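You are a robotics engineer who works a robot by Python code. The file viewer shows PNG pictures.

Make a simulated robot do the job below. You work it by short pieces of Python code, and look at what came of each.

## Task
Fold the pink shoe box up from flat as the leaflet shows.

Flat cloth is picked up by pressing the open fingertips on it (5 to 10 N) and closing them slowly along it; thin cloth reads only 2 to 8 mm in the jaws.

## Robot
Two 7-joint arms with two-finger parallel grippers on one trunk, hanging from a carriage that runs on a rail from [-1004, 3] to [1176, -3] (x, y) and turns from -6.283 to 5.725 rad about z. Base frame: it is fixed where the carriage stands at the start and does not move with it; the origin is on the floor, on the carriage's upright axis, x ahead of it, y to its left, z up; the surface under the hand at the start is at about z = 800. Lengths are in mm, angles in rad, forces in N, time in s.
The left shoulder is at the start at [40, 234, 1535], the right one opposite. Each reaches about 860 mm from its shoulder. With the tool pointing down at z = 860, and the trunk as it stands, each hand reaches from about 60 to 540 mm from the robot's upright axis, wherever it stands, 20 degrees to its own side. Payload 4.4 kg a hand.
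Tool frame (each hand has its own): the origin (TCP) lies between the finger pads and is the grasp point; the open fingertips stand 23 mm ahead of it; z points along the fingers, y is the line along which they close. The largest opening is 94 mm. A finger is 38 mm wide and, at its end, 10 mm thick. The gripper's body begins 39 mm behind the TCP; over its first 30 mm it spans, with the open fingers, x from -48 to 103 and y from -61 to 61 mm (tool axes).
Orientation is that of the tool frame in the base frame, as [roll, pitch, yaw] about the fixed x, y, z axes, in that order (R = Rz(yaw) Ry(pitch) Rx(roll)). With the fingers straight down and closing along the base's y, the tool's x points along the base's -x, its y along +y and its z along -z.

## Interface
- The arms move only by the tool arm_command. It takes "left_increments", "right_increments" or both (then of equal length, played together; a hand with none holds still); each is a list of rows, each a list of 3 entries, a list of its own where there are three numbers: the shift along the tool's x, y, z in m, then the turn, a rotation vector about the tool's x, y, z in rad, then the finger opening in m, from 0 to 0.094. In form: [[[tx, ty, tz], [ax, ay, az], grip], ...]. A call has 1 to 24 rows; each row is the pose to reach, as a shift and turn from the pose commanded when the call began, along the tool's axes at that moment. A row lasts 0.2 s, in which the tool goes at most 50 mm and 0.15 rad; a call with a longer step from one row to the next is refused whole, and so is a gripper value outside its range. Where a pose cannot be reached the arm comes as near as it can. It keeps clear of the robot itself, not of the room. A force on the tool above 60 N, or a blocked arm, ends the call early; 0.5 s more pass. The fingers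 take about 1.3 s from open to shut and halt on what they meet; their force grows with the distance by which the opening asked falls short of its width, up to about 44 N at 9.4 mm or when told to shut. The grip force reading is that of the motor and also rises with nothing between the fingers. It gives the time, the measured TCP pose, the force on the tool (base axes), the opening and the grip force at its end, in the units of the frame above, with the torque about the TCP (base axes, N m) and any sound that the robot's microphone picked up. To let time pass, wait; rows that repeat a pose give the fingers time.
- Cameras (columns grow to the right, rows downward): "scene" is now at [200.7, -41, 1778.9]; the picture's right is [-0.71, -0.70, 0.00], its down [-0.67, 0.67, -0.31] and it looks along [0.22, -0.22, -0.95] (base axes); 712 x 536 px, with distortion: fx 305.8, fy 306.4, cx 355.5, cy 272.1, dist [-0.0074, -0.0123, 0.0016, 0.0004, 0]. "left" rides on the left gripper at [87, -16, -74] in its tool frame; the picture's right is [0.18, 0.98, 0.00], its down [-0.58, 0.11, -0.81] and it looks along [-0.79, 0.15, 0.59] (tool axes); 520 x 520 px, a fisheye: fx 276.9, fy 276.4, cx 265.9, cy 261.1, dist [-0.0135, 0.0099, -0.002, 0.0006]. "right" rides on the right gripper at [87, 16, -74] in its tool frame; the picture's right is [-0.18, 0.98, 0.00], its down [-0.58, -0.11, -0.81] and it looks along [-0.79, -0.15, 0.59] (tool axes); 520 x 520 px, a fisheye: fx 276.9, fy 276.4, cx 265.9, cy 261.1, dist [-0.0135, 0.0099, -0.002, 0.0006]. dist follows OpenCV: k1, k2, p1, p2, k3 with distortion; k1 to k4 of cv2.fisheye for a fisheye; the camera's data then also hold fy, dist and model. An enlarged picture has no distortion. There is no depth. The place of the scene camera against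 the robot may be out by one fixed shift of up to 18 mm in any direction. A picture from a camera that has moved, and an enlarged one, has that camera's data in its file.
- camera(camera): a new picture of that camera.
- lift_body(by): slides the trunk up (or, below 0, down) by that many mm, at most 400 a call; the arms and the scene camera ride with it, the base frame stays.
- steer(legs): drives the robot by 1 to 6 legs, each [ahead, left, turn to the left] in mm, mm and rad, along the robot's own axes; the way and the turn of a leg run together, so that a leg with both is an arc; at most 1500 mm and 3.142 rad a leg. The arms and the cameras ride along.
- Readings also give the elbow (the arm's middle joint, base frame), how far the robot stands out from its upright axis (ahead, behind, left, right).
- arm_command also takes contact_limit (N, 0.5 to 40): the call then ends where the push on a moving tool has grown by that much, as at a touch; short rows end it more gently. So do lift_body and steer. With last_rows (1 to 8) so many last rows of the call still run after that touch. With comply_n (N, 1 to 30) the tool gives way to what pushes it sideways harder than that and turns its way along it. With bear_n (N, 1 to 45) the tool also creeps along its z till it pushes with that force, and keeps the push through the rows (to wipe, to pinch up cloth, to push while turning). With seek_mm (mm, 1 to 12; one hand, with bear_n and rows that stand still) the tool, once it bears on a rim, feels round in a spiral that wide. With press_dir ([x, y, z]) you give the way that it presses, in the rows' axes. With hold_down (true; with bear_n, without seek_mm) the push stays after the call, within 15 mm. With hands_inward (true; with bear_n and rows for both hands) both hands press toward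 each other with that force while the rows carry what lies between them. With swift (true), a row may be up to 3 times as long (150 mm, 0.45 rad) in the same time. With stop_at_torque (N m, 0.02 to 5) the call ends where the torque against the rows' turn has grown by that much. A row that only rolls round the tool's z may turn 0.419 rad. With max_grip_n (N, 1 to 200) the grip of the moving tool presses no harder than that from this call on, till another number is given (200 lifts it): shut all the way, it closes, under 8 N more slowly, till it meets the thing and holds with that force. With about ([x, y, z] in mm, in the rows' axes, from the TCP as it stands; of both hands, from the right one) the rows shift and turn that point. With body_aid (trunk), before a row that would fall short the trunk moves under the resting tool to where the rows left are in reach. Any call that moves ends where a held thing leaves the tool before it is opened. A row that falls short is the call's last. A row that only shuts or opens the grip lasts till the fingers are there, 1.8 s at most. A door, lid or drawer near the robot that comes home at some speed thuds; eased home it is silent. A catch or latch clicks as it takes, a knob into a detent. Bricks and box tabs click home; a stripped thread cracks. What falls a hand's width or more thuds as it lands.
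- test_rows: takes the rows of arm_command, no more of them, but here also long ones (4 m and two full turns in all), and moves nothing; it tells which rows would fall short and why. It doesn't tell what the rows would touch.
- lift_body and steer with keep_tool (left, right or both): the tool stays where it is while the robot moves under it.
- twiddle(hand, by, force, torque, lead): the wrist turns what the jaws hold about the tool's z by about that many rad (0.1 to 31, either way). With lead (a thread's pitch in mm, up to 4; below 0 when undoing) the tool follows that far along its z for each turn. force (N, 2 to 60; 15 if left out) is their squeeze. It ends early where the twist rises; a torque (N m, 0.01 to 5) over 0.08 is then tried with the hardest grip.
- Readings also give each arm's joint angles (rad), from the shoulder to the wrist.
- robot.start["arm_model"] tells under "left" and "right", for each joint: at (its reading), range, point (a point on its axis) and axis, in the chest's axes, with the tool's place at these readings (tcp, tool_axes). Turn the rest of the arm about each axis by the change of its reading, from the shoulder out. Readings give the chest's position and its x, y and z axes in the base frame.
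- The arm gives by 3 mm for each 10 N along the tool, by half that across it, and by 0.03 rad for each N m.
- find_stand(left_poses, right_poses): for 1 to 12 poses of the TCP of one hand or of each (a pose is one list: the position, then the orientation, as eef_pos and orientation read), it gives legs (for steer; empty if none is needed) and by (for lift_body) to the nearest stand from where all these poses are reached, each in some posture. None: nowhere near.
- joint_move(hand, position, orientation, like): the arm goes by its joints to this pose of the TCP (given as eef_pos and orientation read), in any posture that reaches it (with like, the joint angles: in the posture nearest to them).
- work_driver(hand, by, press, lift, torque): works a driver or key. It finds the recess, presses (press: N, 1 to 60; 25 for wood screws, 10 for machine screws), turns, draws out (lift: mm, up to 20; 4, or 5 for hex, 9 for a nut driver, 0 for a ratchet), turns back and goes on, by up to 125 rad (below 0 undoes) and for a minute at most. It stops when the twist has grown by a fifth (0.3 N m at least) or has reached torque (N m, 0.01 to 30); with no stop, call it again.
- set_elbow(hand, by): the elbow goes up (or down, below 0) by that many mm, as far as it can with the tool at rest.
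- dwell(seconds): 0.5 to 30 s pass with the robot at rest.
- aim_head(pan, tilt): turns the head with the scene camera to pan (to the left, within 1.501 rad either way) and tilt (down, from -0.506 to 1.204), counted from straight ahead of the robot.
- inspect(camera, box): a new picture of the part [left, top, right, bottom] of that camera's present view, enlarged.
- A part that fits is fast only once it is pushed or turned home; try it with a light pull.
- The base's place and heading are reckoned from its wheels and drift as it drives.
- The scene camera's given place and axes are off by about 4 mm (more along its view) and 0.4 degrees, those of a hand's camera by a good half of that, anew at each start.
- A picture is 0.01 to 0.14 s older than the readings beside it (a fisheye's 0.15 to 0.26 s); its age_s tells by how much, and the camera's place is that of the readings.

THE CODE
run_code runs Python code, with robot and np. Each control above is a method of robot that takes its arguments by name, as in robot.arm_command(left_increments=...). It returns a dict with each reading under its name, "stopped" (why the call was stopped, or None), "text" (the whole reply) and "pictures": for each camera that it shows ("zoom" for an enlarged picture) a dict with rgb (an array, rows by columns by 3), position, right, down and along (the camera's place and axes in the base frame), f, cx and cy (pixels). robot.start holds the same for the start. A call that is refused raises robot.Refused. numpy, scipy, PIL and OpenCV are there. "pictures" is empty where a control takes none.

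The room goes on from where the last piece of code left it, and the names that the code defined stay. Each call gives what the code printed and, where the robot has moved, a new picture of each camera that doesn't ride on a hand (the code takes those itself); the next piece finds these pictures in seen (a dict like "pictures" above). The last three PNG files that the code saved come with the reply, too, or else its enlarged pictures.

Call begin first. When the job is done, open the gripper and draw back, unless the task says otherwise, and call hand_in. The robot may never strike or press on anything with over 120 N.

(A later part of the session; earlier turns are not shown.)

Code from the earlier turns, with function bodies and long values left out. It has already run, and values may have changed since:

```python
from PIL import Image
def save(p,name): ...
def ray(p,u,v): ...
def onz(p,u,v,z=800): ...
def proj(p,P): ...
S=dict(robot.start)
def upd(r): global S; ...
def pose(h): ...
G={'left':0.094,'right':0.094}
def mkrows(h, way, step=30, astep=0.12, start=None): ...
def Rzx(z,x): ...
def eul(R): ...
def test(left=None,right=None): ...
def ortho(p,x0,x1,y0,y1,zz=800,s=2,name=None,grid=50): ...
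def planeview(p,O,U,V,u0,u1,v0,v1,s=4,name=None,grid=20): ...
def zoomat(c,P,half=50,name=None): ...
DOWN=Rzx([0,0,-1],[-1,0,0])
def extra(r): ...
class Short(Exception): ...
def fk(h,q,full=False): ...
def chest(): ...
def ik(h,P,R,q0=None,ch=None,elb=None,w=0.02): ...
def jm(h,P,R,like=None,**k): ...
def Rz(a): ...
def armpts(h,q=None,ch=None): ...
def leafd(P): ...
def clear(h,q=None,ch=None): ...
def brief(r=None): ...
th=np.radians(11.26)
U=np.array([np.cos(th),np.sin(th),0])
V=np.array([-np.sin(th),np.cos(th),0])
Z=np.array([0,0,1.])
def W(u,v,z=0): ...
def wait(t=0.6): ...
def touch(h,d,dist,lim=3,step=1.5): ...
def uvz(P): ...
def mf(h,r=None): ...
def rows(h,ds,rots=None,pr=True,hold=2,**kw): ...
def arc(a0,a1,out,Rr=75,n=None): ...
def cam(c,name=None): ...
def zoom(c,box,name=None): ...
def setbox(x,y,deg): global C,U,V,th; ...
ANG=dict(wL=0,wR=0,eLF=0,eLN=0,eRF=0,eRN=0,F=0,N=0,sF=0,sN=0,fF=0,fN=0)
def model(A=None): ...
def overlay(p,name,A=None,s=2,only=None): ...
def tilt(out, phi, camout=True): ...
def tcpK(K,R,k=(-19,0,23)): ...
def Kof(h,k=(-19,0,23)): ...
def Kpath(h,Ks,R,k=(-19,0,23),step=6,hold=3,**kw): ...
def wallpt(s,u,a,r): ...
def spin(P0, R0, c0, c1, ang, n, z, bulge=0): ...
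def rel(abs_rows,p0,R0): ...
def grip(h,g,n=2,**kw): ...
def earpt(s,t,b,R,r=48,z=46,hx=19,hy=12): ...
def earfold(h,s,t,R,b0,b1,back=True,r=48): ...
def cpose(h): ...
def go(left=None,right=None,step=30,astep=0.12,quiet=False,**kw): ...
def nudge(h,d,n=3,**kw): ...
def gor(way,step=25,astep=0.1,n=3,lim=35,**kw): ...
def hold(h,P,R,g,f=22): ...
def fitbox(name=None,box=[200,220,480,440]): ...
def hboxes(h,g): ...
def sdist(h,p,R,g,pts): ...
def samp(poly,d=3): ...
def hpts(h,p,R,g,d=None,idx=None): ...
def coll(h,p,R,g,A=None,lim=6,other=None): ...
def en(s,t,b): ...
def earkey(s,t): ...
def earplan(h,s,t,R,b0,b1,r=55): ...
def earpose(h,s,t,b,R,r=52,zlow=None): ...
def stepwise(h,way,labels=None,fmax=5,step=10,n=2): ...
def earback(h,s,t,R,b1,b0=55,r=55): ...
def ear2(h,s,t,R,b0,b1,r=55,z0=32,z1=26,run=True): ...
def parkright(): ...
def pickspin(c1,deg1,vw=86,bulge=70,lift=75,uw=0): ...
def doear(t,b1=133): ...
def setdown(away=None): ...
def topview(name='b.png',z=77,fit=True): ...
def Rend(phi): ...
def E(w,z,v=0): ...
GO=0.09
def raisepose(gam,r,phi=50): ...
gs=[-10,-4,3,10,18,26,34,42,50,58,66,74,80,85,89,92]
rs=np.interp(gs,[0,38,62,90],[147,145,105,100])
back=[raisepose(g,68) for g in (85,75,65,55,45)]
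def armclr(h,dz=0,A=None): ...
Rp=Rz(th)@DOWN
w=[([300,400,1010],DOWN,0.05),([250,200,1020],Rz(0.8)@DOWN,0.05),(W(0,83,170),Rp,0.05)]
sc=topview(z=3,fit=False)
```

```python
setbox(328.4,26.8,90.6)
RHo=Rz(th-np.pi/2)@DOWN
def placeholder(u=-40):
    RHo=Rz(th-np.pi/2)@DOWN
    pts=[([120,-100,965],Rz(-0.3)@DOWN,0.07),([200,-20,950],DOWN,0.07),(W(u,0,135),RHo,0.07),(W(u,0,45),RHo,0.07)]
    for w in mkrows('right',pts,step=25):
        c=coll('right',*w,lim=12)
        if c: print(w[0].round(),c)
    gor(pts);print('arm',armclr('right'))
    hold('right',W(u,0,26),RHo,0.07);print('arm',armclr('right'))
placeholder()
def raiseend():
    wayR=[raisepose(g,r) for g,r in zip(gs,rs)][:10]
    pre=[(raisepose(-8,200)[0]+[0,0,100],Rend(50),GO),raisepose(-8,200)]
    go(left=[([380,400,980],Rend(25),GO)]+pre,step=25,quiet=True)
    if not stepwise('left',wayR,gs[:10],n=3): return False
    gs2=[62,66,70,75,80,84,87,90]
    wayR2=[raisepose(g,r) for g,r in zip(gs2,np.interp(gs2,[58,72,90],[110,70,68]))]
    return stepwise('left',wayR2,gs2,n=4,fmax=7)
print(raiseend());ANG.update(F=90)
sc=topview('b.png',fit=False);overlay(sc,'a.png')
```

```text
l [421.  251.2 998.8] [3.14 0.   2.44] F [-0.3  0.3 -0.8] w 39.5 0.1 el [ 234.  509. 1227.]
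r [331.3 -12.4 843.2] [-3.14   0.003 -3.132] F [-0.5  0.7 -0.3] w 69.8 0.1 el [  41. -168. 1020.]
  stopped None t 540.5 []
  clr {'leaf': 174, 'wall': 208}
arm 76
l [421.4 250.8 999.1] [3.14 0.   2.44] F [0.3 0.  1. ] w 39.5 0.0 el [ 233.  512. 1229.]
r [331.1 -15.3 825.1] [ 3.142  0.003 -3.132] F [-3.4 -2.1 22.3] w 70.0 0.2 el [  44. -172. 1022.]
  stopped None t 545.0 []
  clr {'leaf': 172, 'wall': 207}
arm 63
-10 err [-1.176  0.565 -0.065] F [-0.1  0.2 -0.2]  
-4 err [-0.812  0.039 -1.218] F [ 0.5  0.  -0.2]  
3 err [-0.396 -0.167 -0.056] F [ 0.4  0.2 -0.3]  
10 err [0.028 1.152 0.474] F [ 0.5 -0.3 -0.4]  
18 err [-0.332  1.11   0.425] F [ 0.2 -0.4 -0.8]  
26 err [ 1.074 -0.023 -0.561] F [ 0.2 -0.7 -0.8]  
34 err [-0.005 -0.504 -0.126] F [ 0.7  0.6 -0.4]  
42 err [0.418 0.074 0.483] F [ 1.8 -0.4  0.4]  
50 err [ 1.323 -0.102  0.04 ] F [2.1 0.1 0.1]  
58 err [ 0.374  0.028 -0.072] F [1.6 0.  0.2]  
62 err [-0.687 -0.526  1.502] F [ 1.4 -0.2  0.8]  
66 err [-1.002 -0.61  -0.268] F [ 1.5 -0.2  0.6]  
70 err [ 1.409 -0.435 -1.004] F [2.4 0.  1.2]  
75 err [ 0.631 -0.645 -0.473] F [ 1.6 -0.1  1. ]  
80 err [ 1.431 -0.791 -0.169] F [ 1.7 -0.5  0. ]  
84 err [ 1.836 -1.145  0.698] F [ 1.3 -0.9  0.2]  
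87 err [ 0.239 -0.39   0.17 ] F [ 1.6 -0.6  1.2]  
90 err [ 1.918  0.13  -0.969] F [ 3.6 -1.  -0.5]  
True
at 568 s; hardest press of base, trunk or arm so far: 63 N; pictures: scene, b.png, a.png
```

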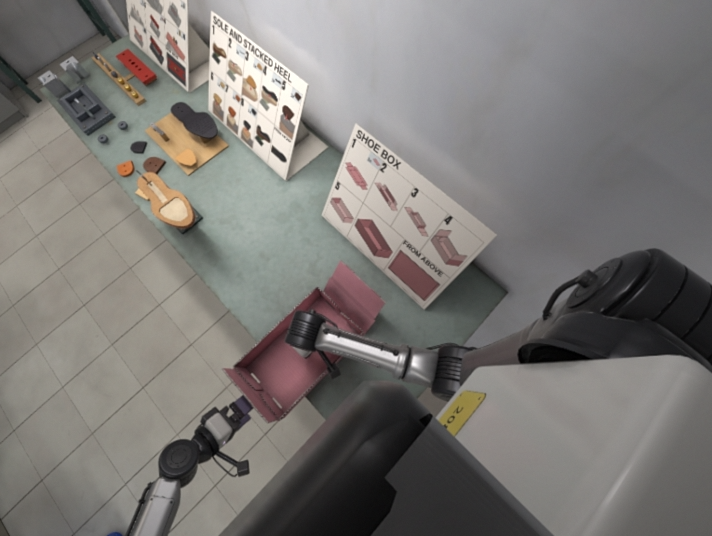

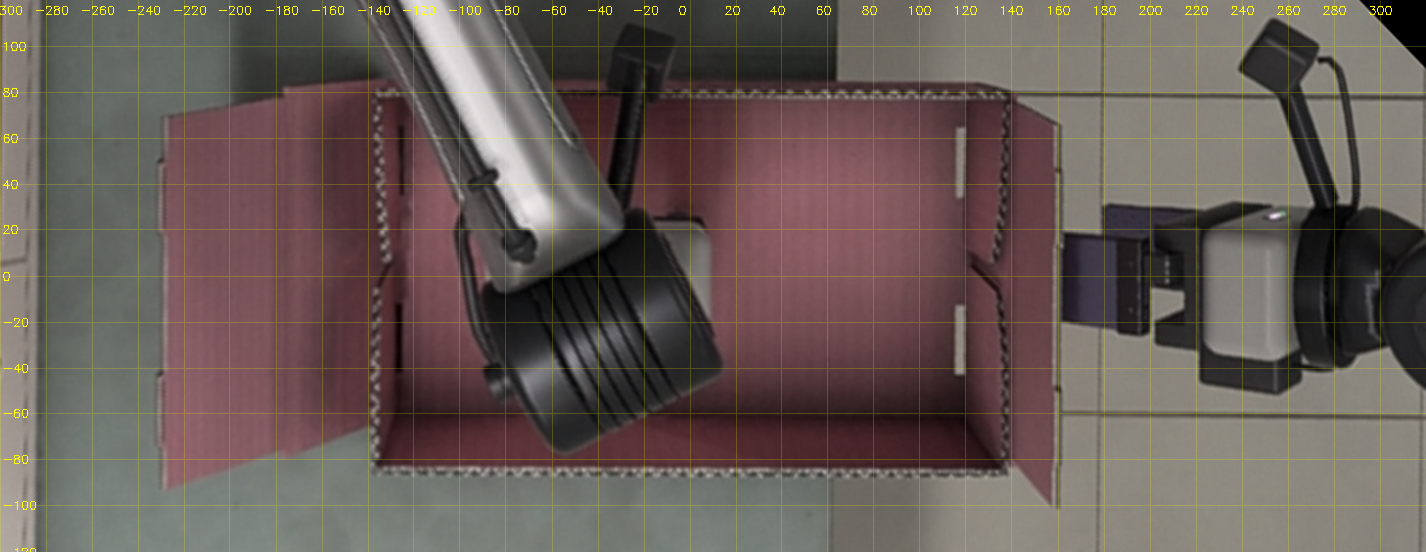

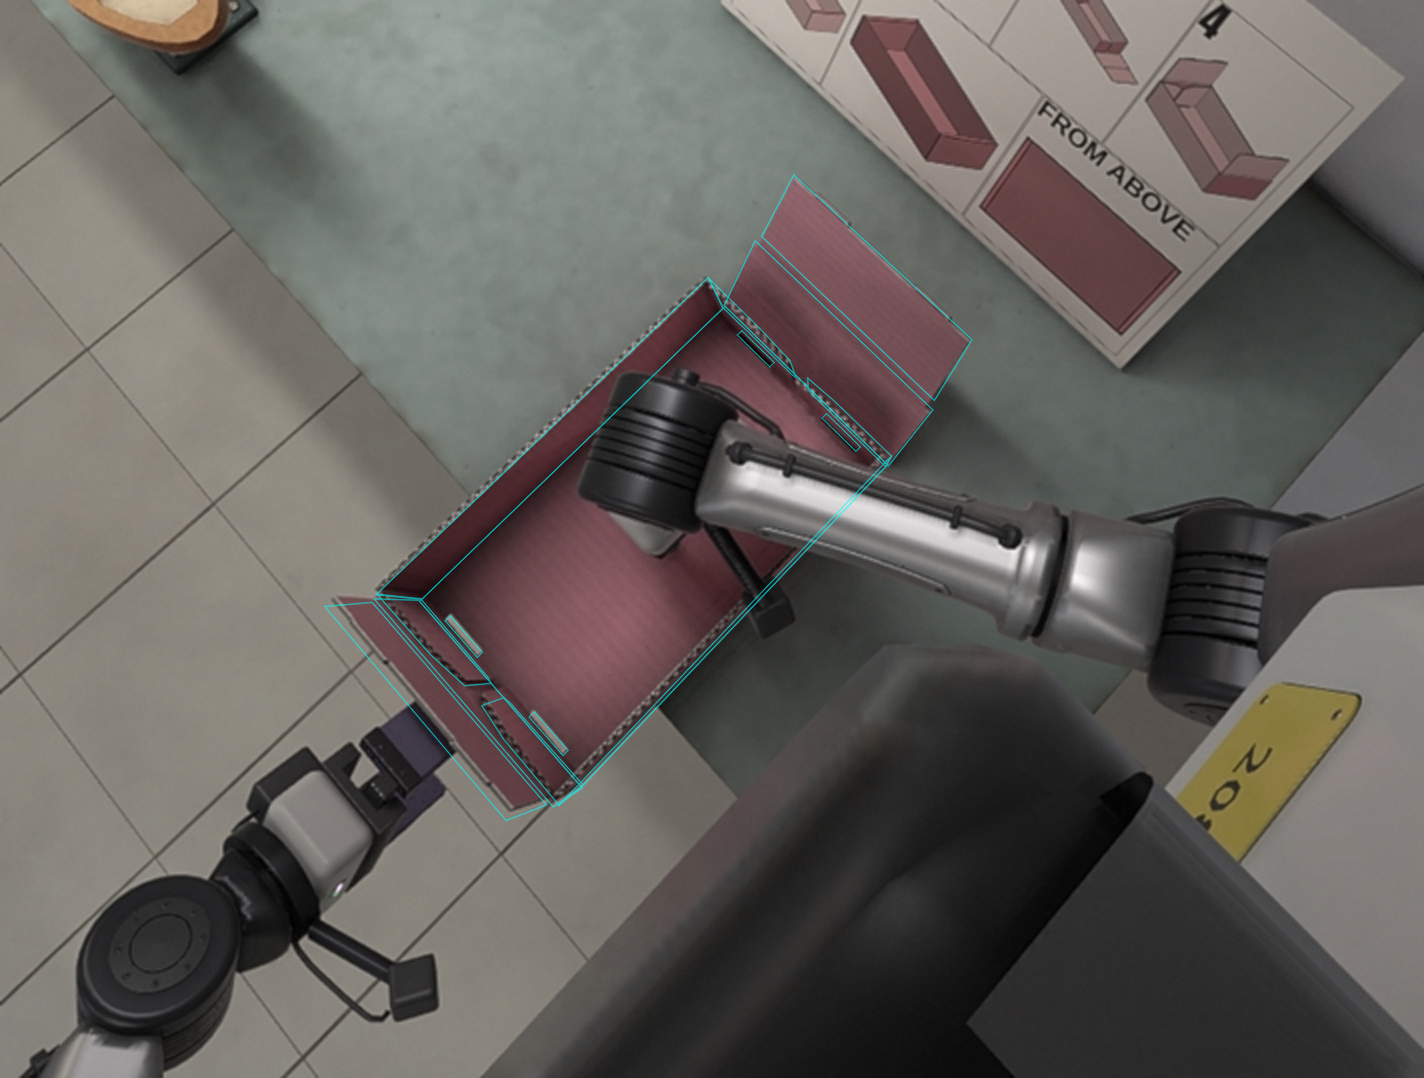

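```python
back=[raisepose(g,68) for g in (85,75,65,55,45)]
go(left=back+[(back[-1][0]+[0,70,0],Rend(50),GO),(back[-1][0]+[0,110,110],Rend(35),GO)],step=10,quiet=True)
ANG.update(F=60,fF=6,wL=91.5,wR=86.5)
R0e=Rend(0)
path=[(W(330,0,210),Rend(15),0.0),(W(95,40,210),R0e,0.0),(W(95,40,78),R0e,0.0)]
for w in mkrows('left',path,step=25):
    c=coll('left',*w,lim=8,other=('right',*pose('right'),G['right']))
    if c: print(w[0].round(),c)
print(test(left=path))
go(left=path,step=25)
stepwise('left',[(W(95,v,78),R0e,0.0) for v in (54,58,61,63.5)],n=4,fmax=4)
go(left=[(W(95,45,78),R0e,0.0),(W(95,45,210),R0e,0.0),(W(330,0,210),Rend(15),GO)],step=25,quiet=True)
sc=topview('b.png',fit=False)
```

```text
every row is in reach
l [287.6 120.8 877.6] [ 3.137  0.001 -3.132] F [-0.6  0.6  0.1] w 25.8 0.2 el [ 206.  424. 1116.]
r [329.9 -14.9 826.7] [ 3.142  0.001 -3.134] F [-2.8 -2.8 24. ] w 69.8 0.0 el [  44. -169. 1022.]
  stopped None t 578.8 []
  clr {'leaf': 171, 'wall': 207}
0 err [-1.124  0.52  -1.   ] F [-0.4  0.1 -0.2]  
1 err [-0.492 -0.387 -0.3  ] F [ 0.2  0.1 -0.3]  
2 err [-0.441  1.413 -0.3  ] F [-0.1  0.1 -0. ]  
3 err [-0.333 -0.288  0.7  ] F [ 0.3 -0.5 -0.1]
at 587 s; hardest press of base, trunk or arm so far: 63 N; pictures: scene, b.png
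```

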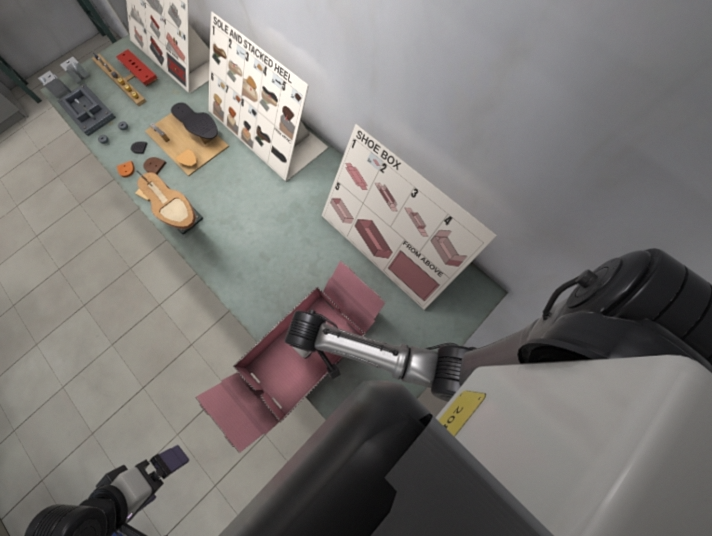

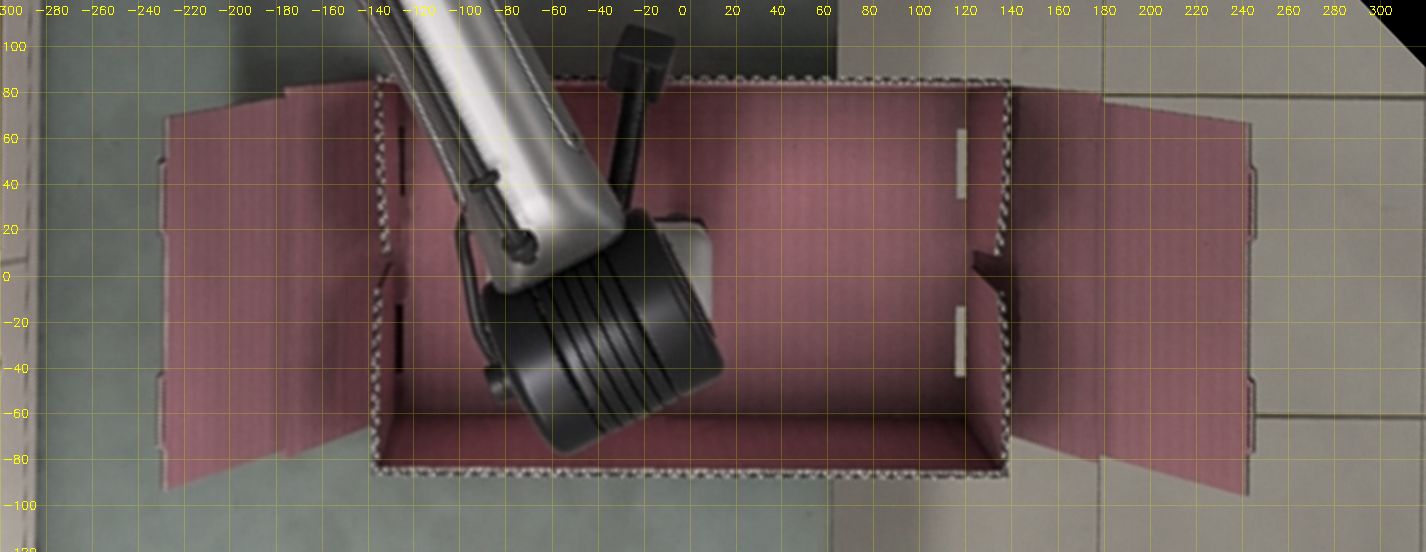

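```python
ANG.update(wL=86.5,wR=86.5)
def flapgeo(gam,psi,rB):
    r=np.radians;dd=lambda a:np.array([np.cos(r(a)),np.sin(r(a))])
    H1=np.array([0,1.5])+77.5*dd(gam);H2=H1+7*dd(gam+psi/2);n=dd(gam+psi-90)
    return H2+rB*dd(gam+psi)+1.5*n,n
def pushpose(gam,psi,rB=50,phi=45,g=0.080):
    R=Rend(phi);P,n=flapgeo(gam,psi,rB);N=n[0]*U+n[1]*Z
    ks=np.array([[0,-g*500,23],[0,-g*500-10.5,23]])@R.T
    d=ks@N;w=np.exp(-(d-d.min())/1.5);k=w@ks/w.sum();k=k+N*(d.min()-k@N)
    return (E(*P)-k,R,g)
def wedgepose(psi,zA=28,rB=51,wA=2.0):
    PB,_=flapgeo(90,psi,rB);PA=np.array([wA,zA]);d=PB-PA;g=np.linalg.norm(d);phi=np.degrees(np.arctan2(d[1],-d[0]))
    if psi>168: phi*=max(0,(180-psi)/12)
    R=Rend(phi);return (E(*(PA+PB)/2)-23*R[:,2],R,g/1000)
gp=[(45,6),(55,6),(63,10),(71,15),(80,20),(88,24),(90,32),(90,42),(90,52),(90,62),(90,72),(90,82)]
wayP=[pushpose(*x) for x in gp]
ps=[92,101,110,118,126,134,142,150,157,164,170,175]
wayW=[wedgepose(p) for p in ps]
pre=[(wayP[0][0]+[0,40,60],Rend(40),0.08)]
for (gam,psi),w in zip(gp+[(90,p) for p in ps],wayP+wayW):
    print(gam,psi,uvz(w[0]).round(),round(w[2]*1000,1),round(np.degrees(np.arcsin(-w[1][:,2]@U))),coll('left',*w,dict(F=gam,sF=psi/2,fF=psi/2),lim=3,other=('right',*pose('right'),G['right'])))
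print(test(left=(pre+wayP+wayW)[::2]))
```

```text
45 6 [285.  -0.  80.] 80.0 45 {'fF:tip': -0.4, 'fF:fing': 0.0}
55 6 [267.  -0.  94.] 80.0 45 {'fF:tip': -0.4}
63 10 [247.   0. 105.] 80.0 45 {'fF:tip': -0.5}
71 15 [225.  -0. 112.] 80.0 45 {'fF:tip': -0.6}
80 20 [199.   0. 115.] 80.0 45 {'fF:tip': -0.7}
88 24 [177.   0. 114.] 80.0 45 {'fF:tip': -0.5}
90 32 [165.   0. 111.] 80.0 45 {'fF:tip': -0.7}
90 42 [155.  -0. 107.] 80.0 45 {'fF:tip': -0.7}
90 52 [146.   0. 103.] 80.0 45 {'fF:tip': -0.6}
90 62 [140.   0.  97.] 80.0 45 {'fF:tip': -0.5}
90 72 [135.  -0.  89.] 80.0 45 {'fF:tip': -0.7}
90 82 [132.  -0.  81.] 80.0 45 {'eLF:tip': 2.8, 'eRF:tip': 2.8, 'F:tip': 0.9, 'fF:tip': -0.6}
90 92 [130.   0.  72.] 80.4 44 {'eLF:tip': 2.0, 'eRF:tip': 2.0, 'F:tip': 0.1, 'fF:tip': -0.7}
90 101 [129.   0.  69.] 74.6 39 {'eLF:tip': 2.0, 'eRF:tip': 2.0, 'F:tip': 0.1, 'fF:tip': -0.7}
90 110 [128.  -0.  66.] 68.4 35 {'eLF:tip': 2.0, 'eRF:tip': 2.0, 'F:tip': 0.1, 'fF:tip': -0.6}
90 118 [128.  -0.  64.] 62.5 31 {'eLF:tip': 2.0, 'eRF:tip': 2.0, 'F:tip': 0.1, 'fF:tip': -0.6}
90 126 [128.   0.  61.] 56.4 27 {'eLF:tip': 2.0, 'eRF:tip': 2.0, 'F:tip': 0.1, 'fF:tip': -0.6}
90 134 [129.  -0.  59.] 50.1 23 {'eLF:tip': 2.0, 'eRF:tip': 2.0, 'F:tip': 0.1, 'fF:tip': -0.6}
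90 142 [130.   0.  57.] 43.5 19 {'eLF:tip': 2.0, 'eRF:tip': 2.0, 'F:tip': 0.1, 'fF:tip': -0.6}
90 150 [131.  -0.  55.] 36.8 15 {'eLF:tip': 2.0, 'eRF:tip': 2.0, 'F:tip': 0.1, 'fF:tip': -0.5}
90 157 [132.  -0.  54.] 30.8 11 {'eLF:tip': 2.0, 'eRF:tip': 2.0, 'F:tip': 0.1, 'fF:tip': -0.5}
90 164 [134.  -0.  52.] 24.7 8 {'eLF:tip': 2.0, 'eRF:tip': 2.0, 'F:tip': 0.0, 'fF:tip': -0.5, 'fF:fing': 2.8}
90 170 [135.   0.  52.] 19.4 4 {'eLF:tip': 2.0, 'eRF:tip': 2.0, 'F:tip': 0.0, 'F:fing': 1.7, 'fF:tip': -0.5, 'fF:fing': 1.9}
90 175 [136.   0.  51.] 14.9 1 {'eLF:tip': 2.0, 'eLF:fing': 2.4, 'eRF:tip': 2.0, 'eRF:fing': 2.4, 'F:tip': 0.0, 'F:fing': 0.4, 'fF:tip': -0.5, 'fF:fing': 1.2}
every row is in reach
at 587 s; hardest press of base, trunk or arm so far: 63 N; pictures: scene
```

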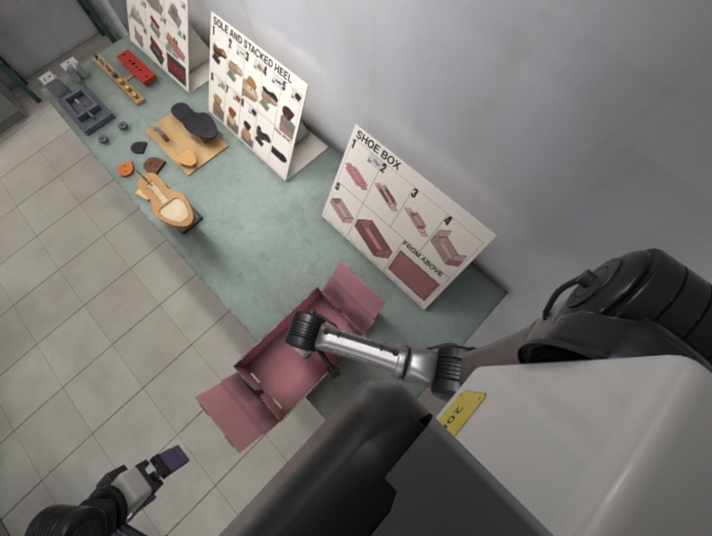

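```python
wayW=[wedgepose(p,wA=3.0) for p in ps];wayW[0]=(wayW[0][0],wayW[0][1],0.08)
go(left=pre+[pre[0]]*2,step=20,quiet=True)
ok=stepwise('left',wayP+wayW[:1],gp+[92],n=4,fmax=8)
A=dict(F=90,sF=46,fF=46)
pl=cam('left');overlay(pl,'a.png',A)
sc=zoomat('scene',W(110,0,60),62);overlay(sc,'b.png',A)
```

```text
(45, 6) err [-0.469  0.42  -0.971] F [-0.2 -0.   0.1]  
(55, 6) err [0.729 0.2   0.118] F [ 0.2 -0.1  0.2]  
(63, 10) err [0.386 0.711 0.516] F [ 0.1 -0.1 -0.3]  
(71, 15) err [-1.563  1.065 -0.   ] F [ 0.1 -0.4  0.1]  
(80, 20) err [ 0.203 -0.888 -1.528] F [ 0.5 -0.4 -0. ]  
(88, 24) err [-0.492 -0.047  0.832] F [ 2.5 -0.5 -0.8]  
(90, 32) err [ 0.716 -0.434  0.331] F [ 3.  -0.1 -0.7]  
(90, 42) err [ 1.662  0.257 -0.041] F [ 3.5 -0.1 -0.4]  
(90, 52) err [ 1.449 -0.349  1.881] F [ 2.6 -0.1  1.2]  
(90, 62) err [ 0.29  -0.364  0.262] F [ 1.1 -0.2  2. ]  
(90, 72) err [ 0.313  0.486 -0.104] F [ 1.8 -0.5  1.4]  
(90, 82) err [1.24  0.407 0.711] F [ 4.5 -0.7  5.4]  
92 err [ 1.564 -0.78   0.16 ] F [5.  0.  2.1]
at 605 s; hardest press of base, trunk or arm so far: 63 N; pictures: scene, a.png, b.png
```

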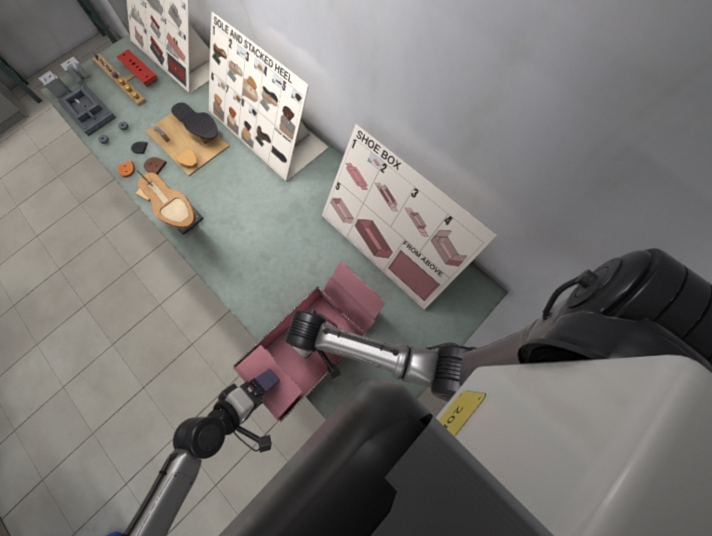

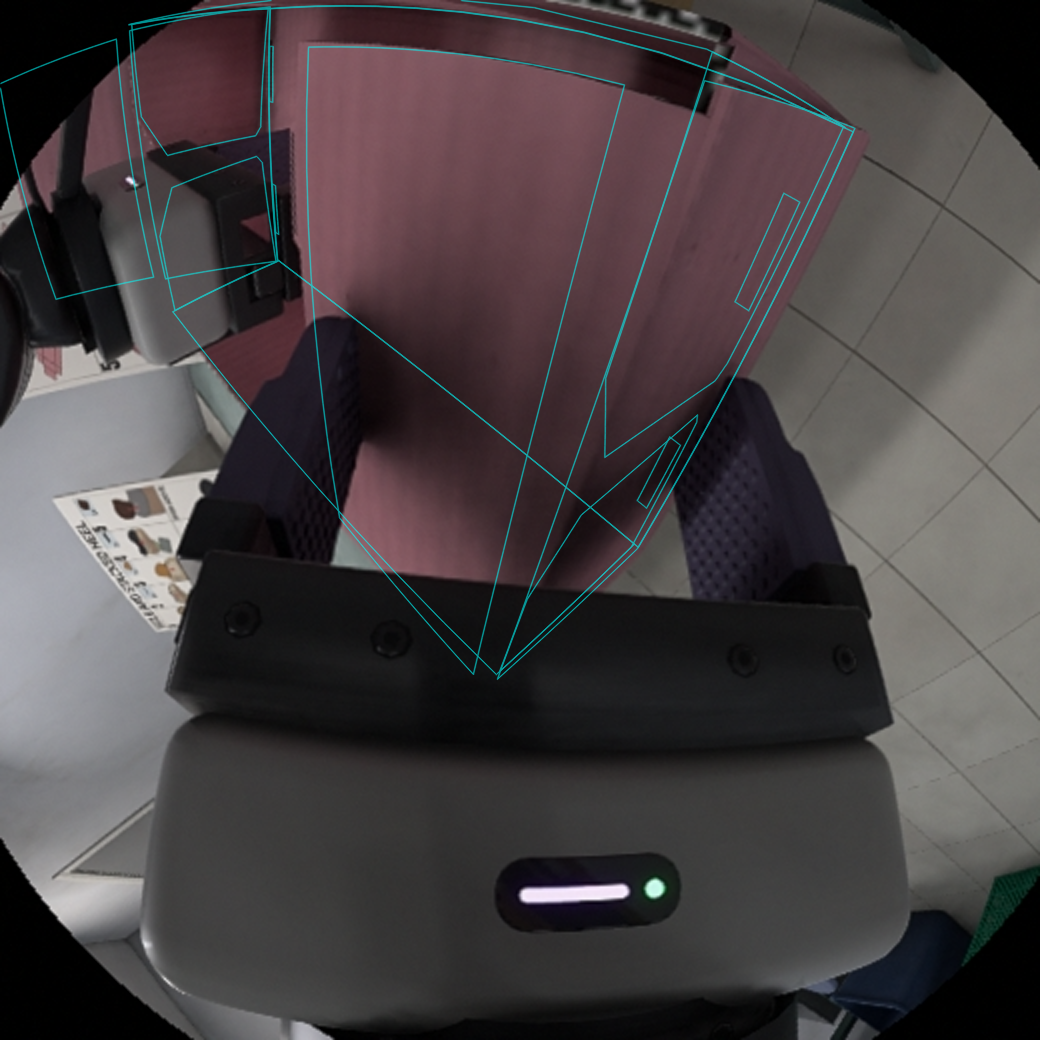

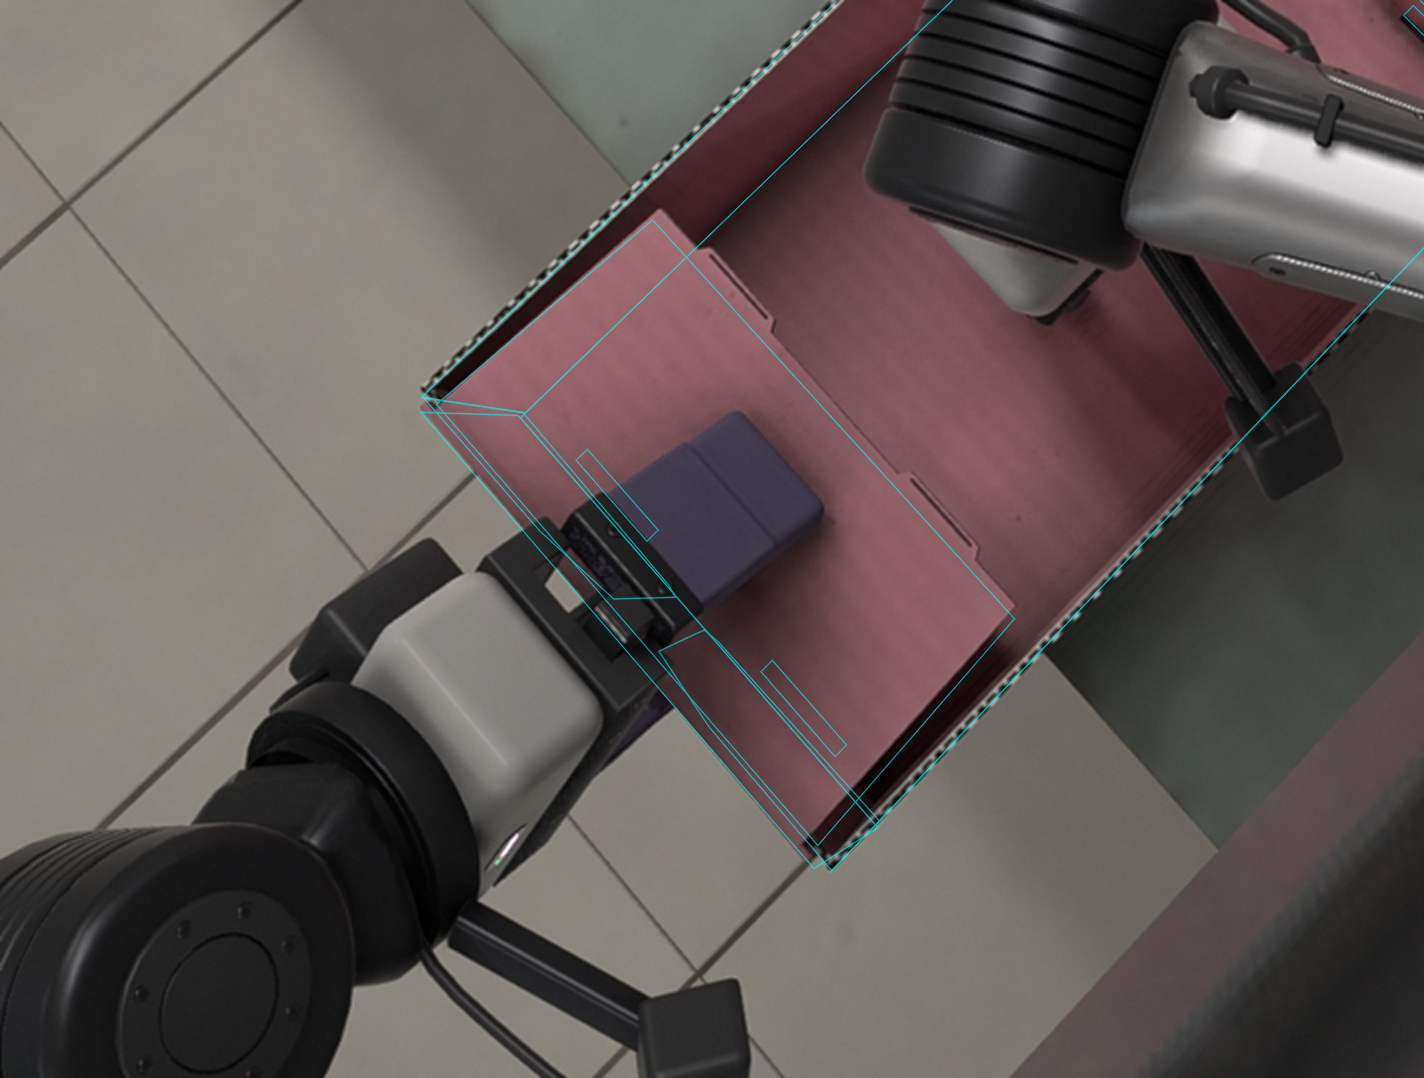

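```python
def stepwise(h,way,labels=None,fmax=5,step=10,n=2,**kw):
    for i,w in enumerate(way):
        r=go(**{h:[w]*n},step=step,quiet=True,**kw);F=mf(h,r)
        print(labels[i] if labels is not None else i,'err',uvz(pose(h)[0])-uvz(w[0]),'F',np.array([F@U,F@V,F[2]]).round(1),'w',r[h+'_gripper_width'],r[h+'_gripper_force'],r['stopped'] or '',extra(r) or '')
        if np.linalg.norm(F)>fmax or r['stopped']: return False
    return True
ok=stepwise('left',wayW[1:9],ps[1:9],n=4,fmax=10)
A=dict(F=90,sF=78,fF=78)
cam('left','a.png')
sc=zoomat('scene',W(110,0,60),62,'b.png')
```

```text
101 err [ 0.273 -0.554 -0.128] F [ 3.5 -0.9  1.5] w 75.1 2.7  
110 err [2.239 0.332 0.306] F [ 4.5 -0.7  0.6] w 67.6 3.5  
118 err [ 0.465 -0.448  1.049] F [ 5.  -0.3  1.3] w 62.8 2.8 stopped in row 4 (left hand): the held thing left the tool; the commanded pose is now the measured one ['stopped in row 4 (left hand): the held thing left the tool; the commanded pose is now the measured one']
at 608 s; hardest press of base, trunk or arm so far: 63 N; pictures: scene, a.png, b.png
```

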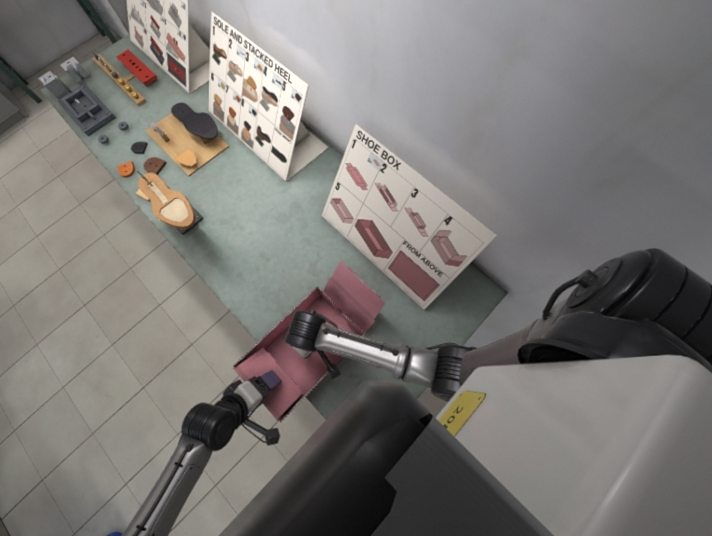

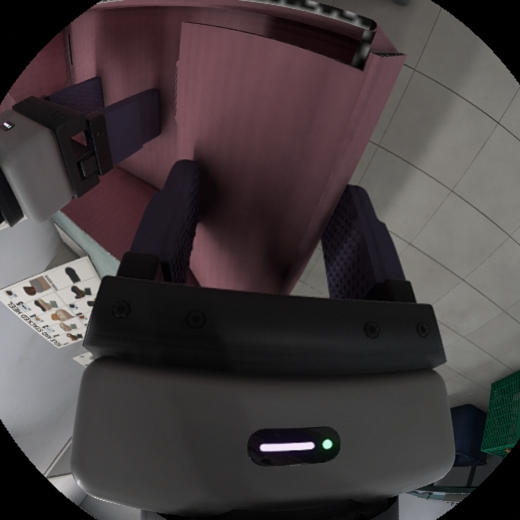

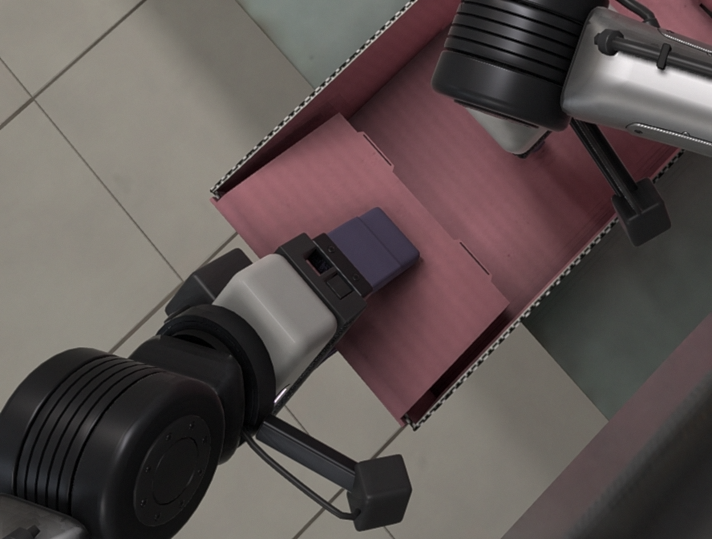

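```python
def stepwise(h,way,labels=None,fmax=5,step=10,n=2,**kw):
    for i,w in enumerate(way):
        r=go(**{h:[w]*n},step=step,quiet=True,**kw)
        left_=bool(r['stopped']) and 'held thing left' in r['stopped']
        ex=[e for e in extra(r) if not e.startswith('stopped')]
        F=mf(h,r)
        print(labels[i] if labels is not None else i,'err',uvz(pose(h)[0])-uvz(w[0]),'F',np.array([F@U,F@V,F[2]]).round(1),'w',r[h+'_gripper_width'],r[h+'_gripper_force'],'(yield stop)' if left_ else r['stopped'] or '',ex or '')
        if np.linalg.norm(F)>fmax or (r['stopped'] and not left_): return False
    return True
ok=stepwise('left',wayW[4:9],ps[4:9],n=4,fmax=10)
cam('left','a.png')
sc=zoomat('scene',W(110,0,60),62,'b.png')
```

```text
126 err [ 0.204  0.452 -0.623] F [2.4 0.1 0.4] w 57.7 1.3  
134 err [ 1.752  0.129 -0.767] F [1.5 0.  0.9] w 50.8 4.3  
142 err [ 1.661  0.32  -0.735] F [2.6 0.2 1.6] w 43.6 3.4 (yield stop) 
150 err [3.072 0.791 1.026] F [1.1 0.2 1.2] w 37.3 3.1 (yield stop) 
157 err [-0.194 -1.189  0.502] F [2.9 1.2 2.1] w 33.2 4.9
at 615 s; hardest press of base, trunk or arm so far: 63 N; pictures: scene, a.png, b.png
```

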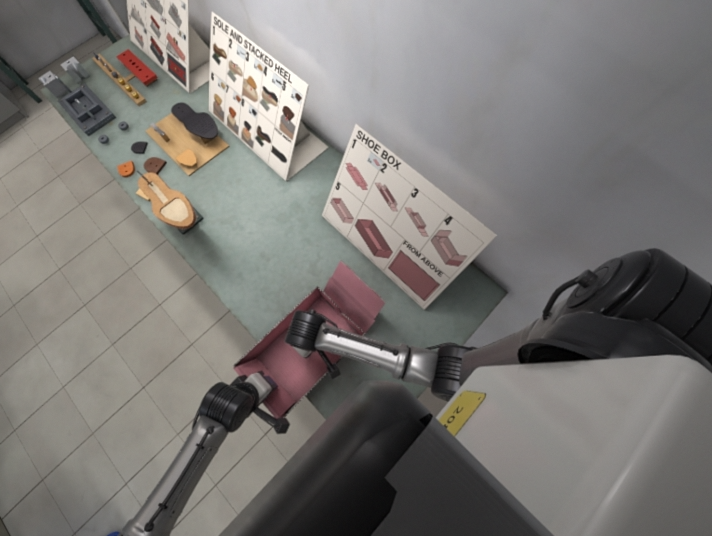

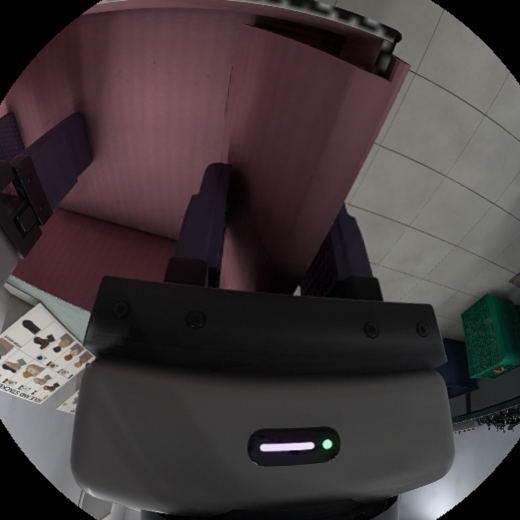

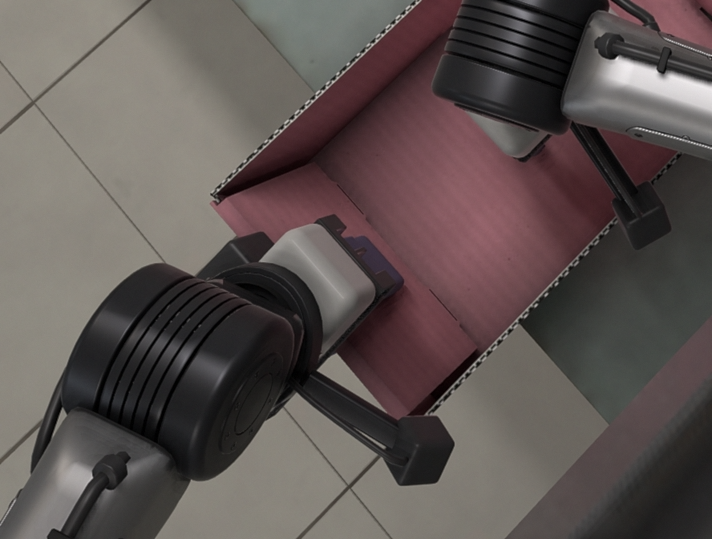

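```python
ok=stepwise('left',wayW[9:],ps[9:],n=5,fmax=12,max_grip_n=22)
cam('left','a.png')
sc=zoomat('scene',W(110,0,60),62,'b.png')
```

```text
164 err [ 0.    -0.706 -1.483] F [5.4 1.  0.1] w 26.3 5.3  
170 err [-1.495 -0.702 -1.171] F [3.2 0.6 1.3] w 24.4 19.4  
175 err [-2.913 -0.698  0.888] F [1.5 1.4 2.4] w 23.5 19.8
at 619 s; hardest press of base, trunk or arm so far: 63 N; pictures: scene, a.png, b.png
```

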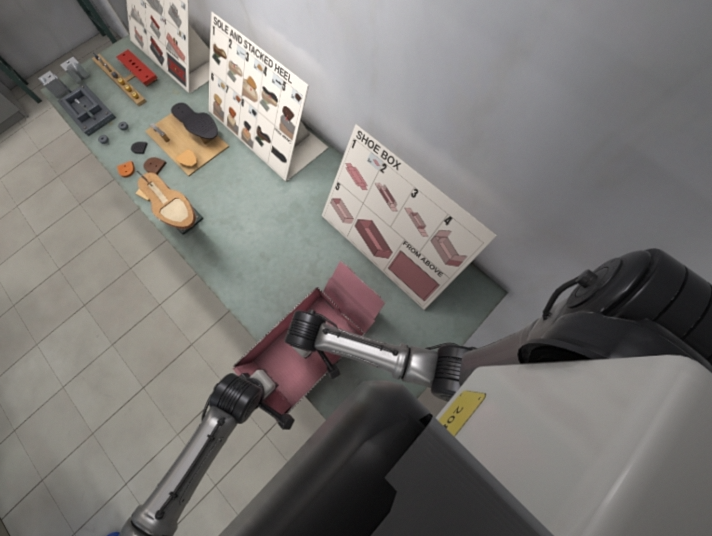

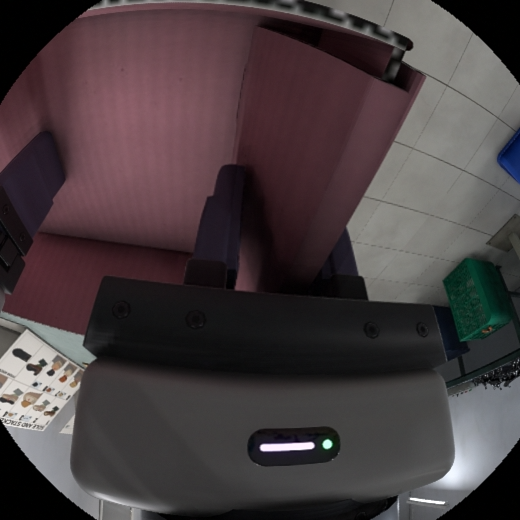

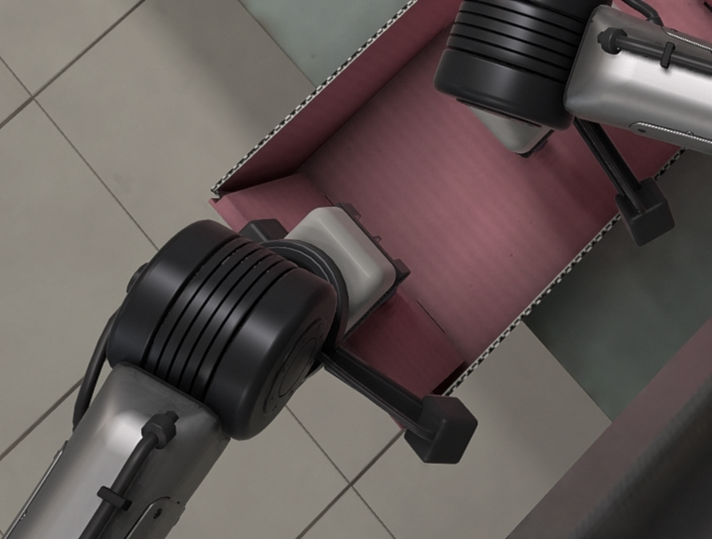

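```python
zoom('left',[190,20,310,160],'a.png')
zoom('left',[340,10,450,120],'b.png')
cam('right','c.png');print(S['left_ft_torque'])
```

```text
[-0.25, -0.18, -0.24]
at 619 s; hardest press of base, trunk or arm so far: 63 N; pictures: a.png, b.png, c.png
```

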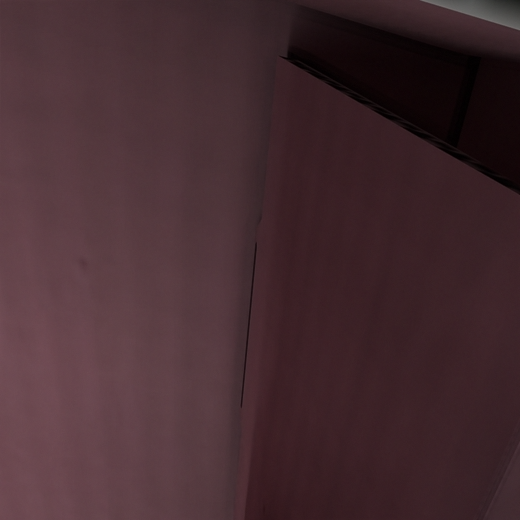

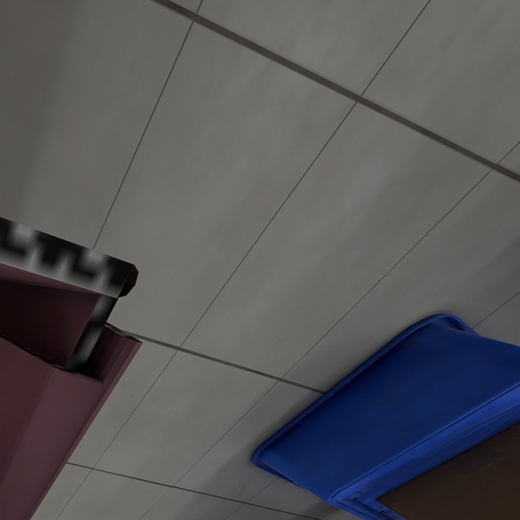

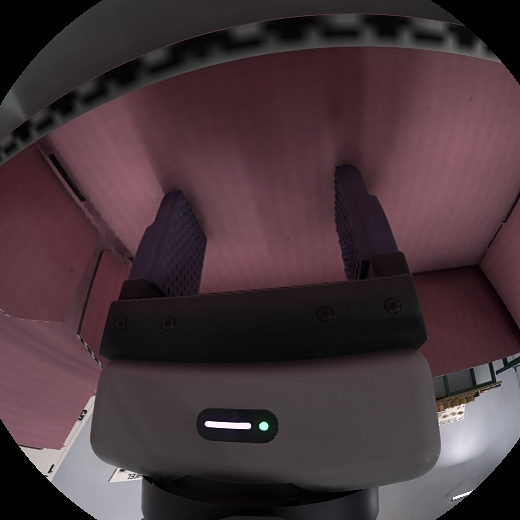

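```python
def pinchpose(g,phi=0,zA=28,wA=3.0,v=0):
    R=Rend(phi);return (E(wA,zA,v)-g/2*R[:,1]-23*R[:,2],R,g/1000)
def pstep(w,n=5,**kw):
    r=go(left=[w]*n,step=10,quiet=True,**kw);F=mf('left',r)
    print('ask',round(w[2]*1000,1),'err',uvz(pose('left')[0])-uvz(w[0]),'F',np.array([F@U,F@V,F[2]]).round(1),'T',r['left_ft_torque'],'w',r['left_gripper_width'],r['left_gripper_force'],extra(r) or '');return r
pstep(pinchpose(28,3))
pstep(pinchpose(28,0,zA=26))
pstep(pinchpose(23,0,zA=26.7))
pstep(pinchpose(19.5,0,zA=27.4))
zoom('left',[150,0,430,280],'a.png');
```

```text
ask 28.0 err [-0.015  0.026 -0.301] F [6.8 0.5 3.5] T [0.18, 0.03, -0.15] w 28.5 4.6 
ask 28.0 err [ 1.09  -1.673  1.4  ] F [7.7 1.2 5.6] T [0.07, 0.09, -0.16] w 28.6 4.4 
ask 23.0 err [-1.202 -0.875  1.5  ] F [ 4.6 -0.7  2.2] T [-0.1, 0.03, -0.17] w 25.9 12.5 
ask 19.5 err [-1.954 -1.085  0.4  ] F [ 4.4 -0.4  0.3] T [-0.28, -0.07, -0.32] w 24.3 19.2
at 623 s; hardest press of base, trunk or arm so far: 63 N; pictures: scene, a.png
```

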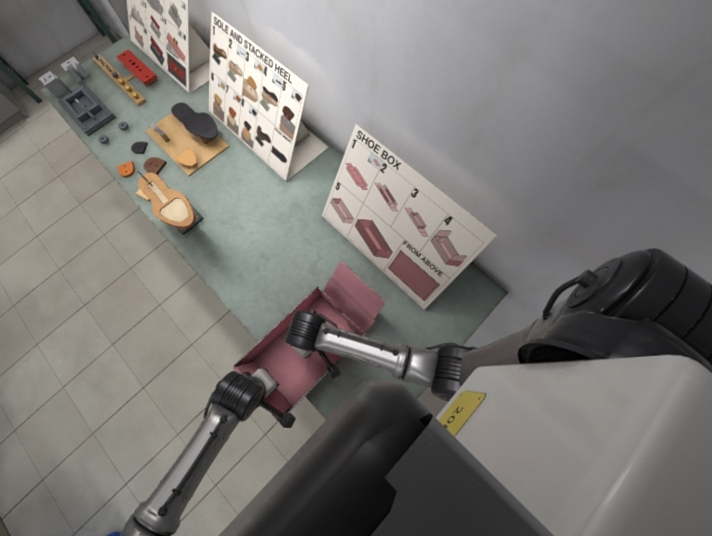

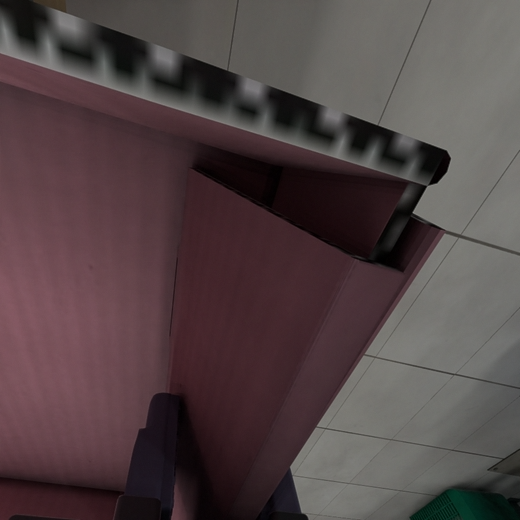

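```python
zz=zoom('left',[362,30,442,110])
Image.fromarray(np.clip(zz['rgb'].astype(float)*1.8,0,255).astype(np.uint8)).resize((1040,1040),Image.BICUBIC).save('a.png')
print(uvz(zz['position']))
# view straightened: plane v=-20, to read the slope of lines that run along the end
pl=cam('left')
im=planeview(pl,W(141,0,79),U,V,-45,25,20,100,s=12,name='b.png',grid=5)
```

```text
[117.507  85.974 123.5  ]
at 623 s; hardest press of base, trunk or arm so far: 63 N; pictures: a.png, b.png
```

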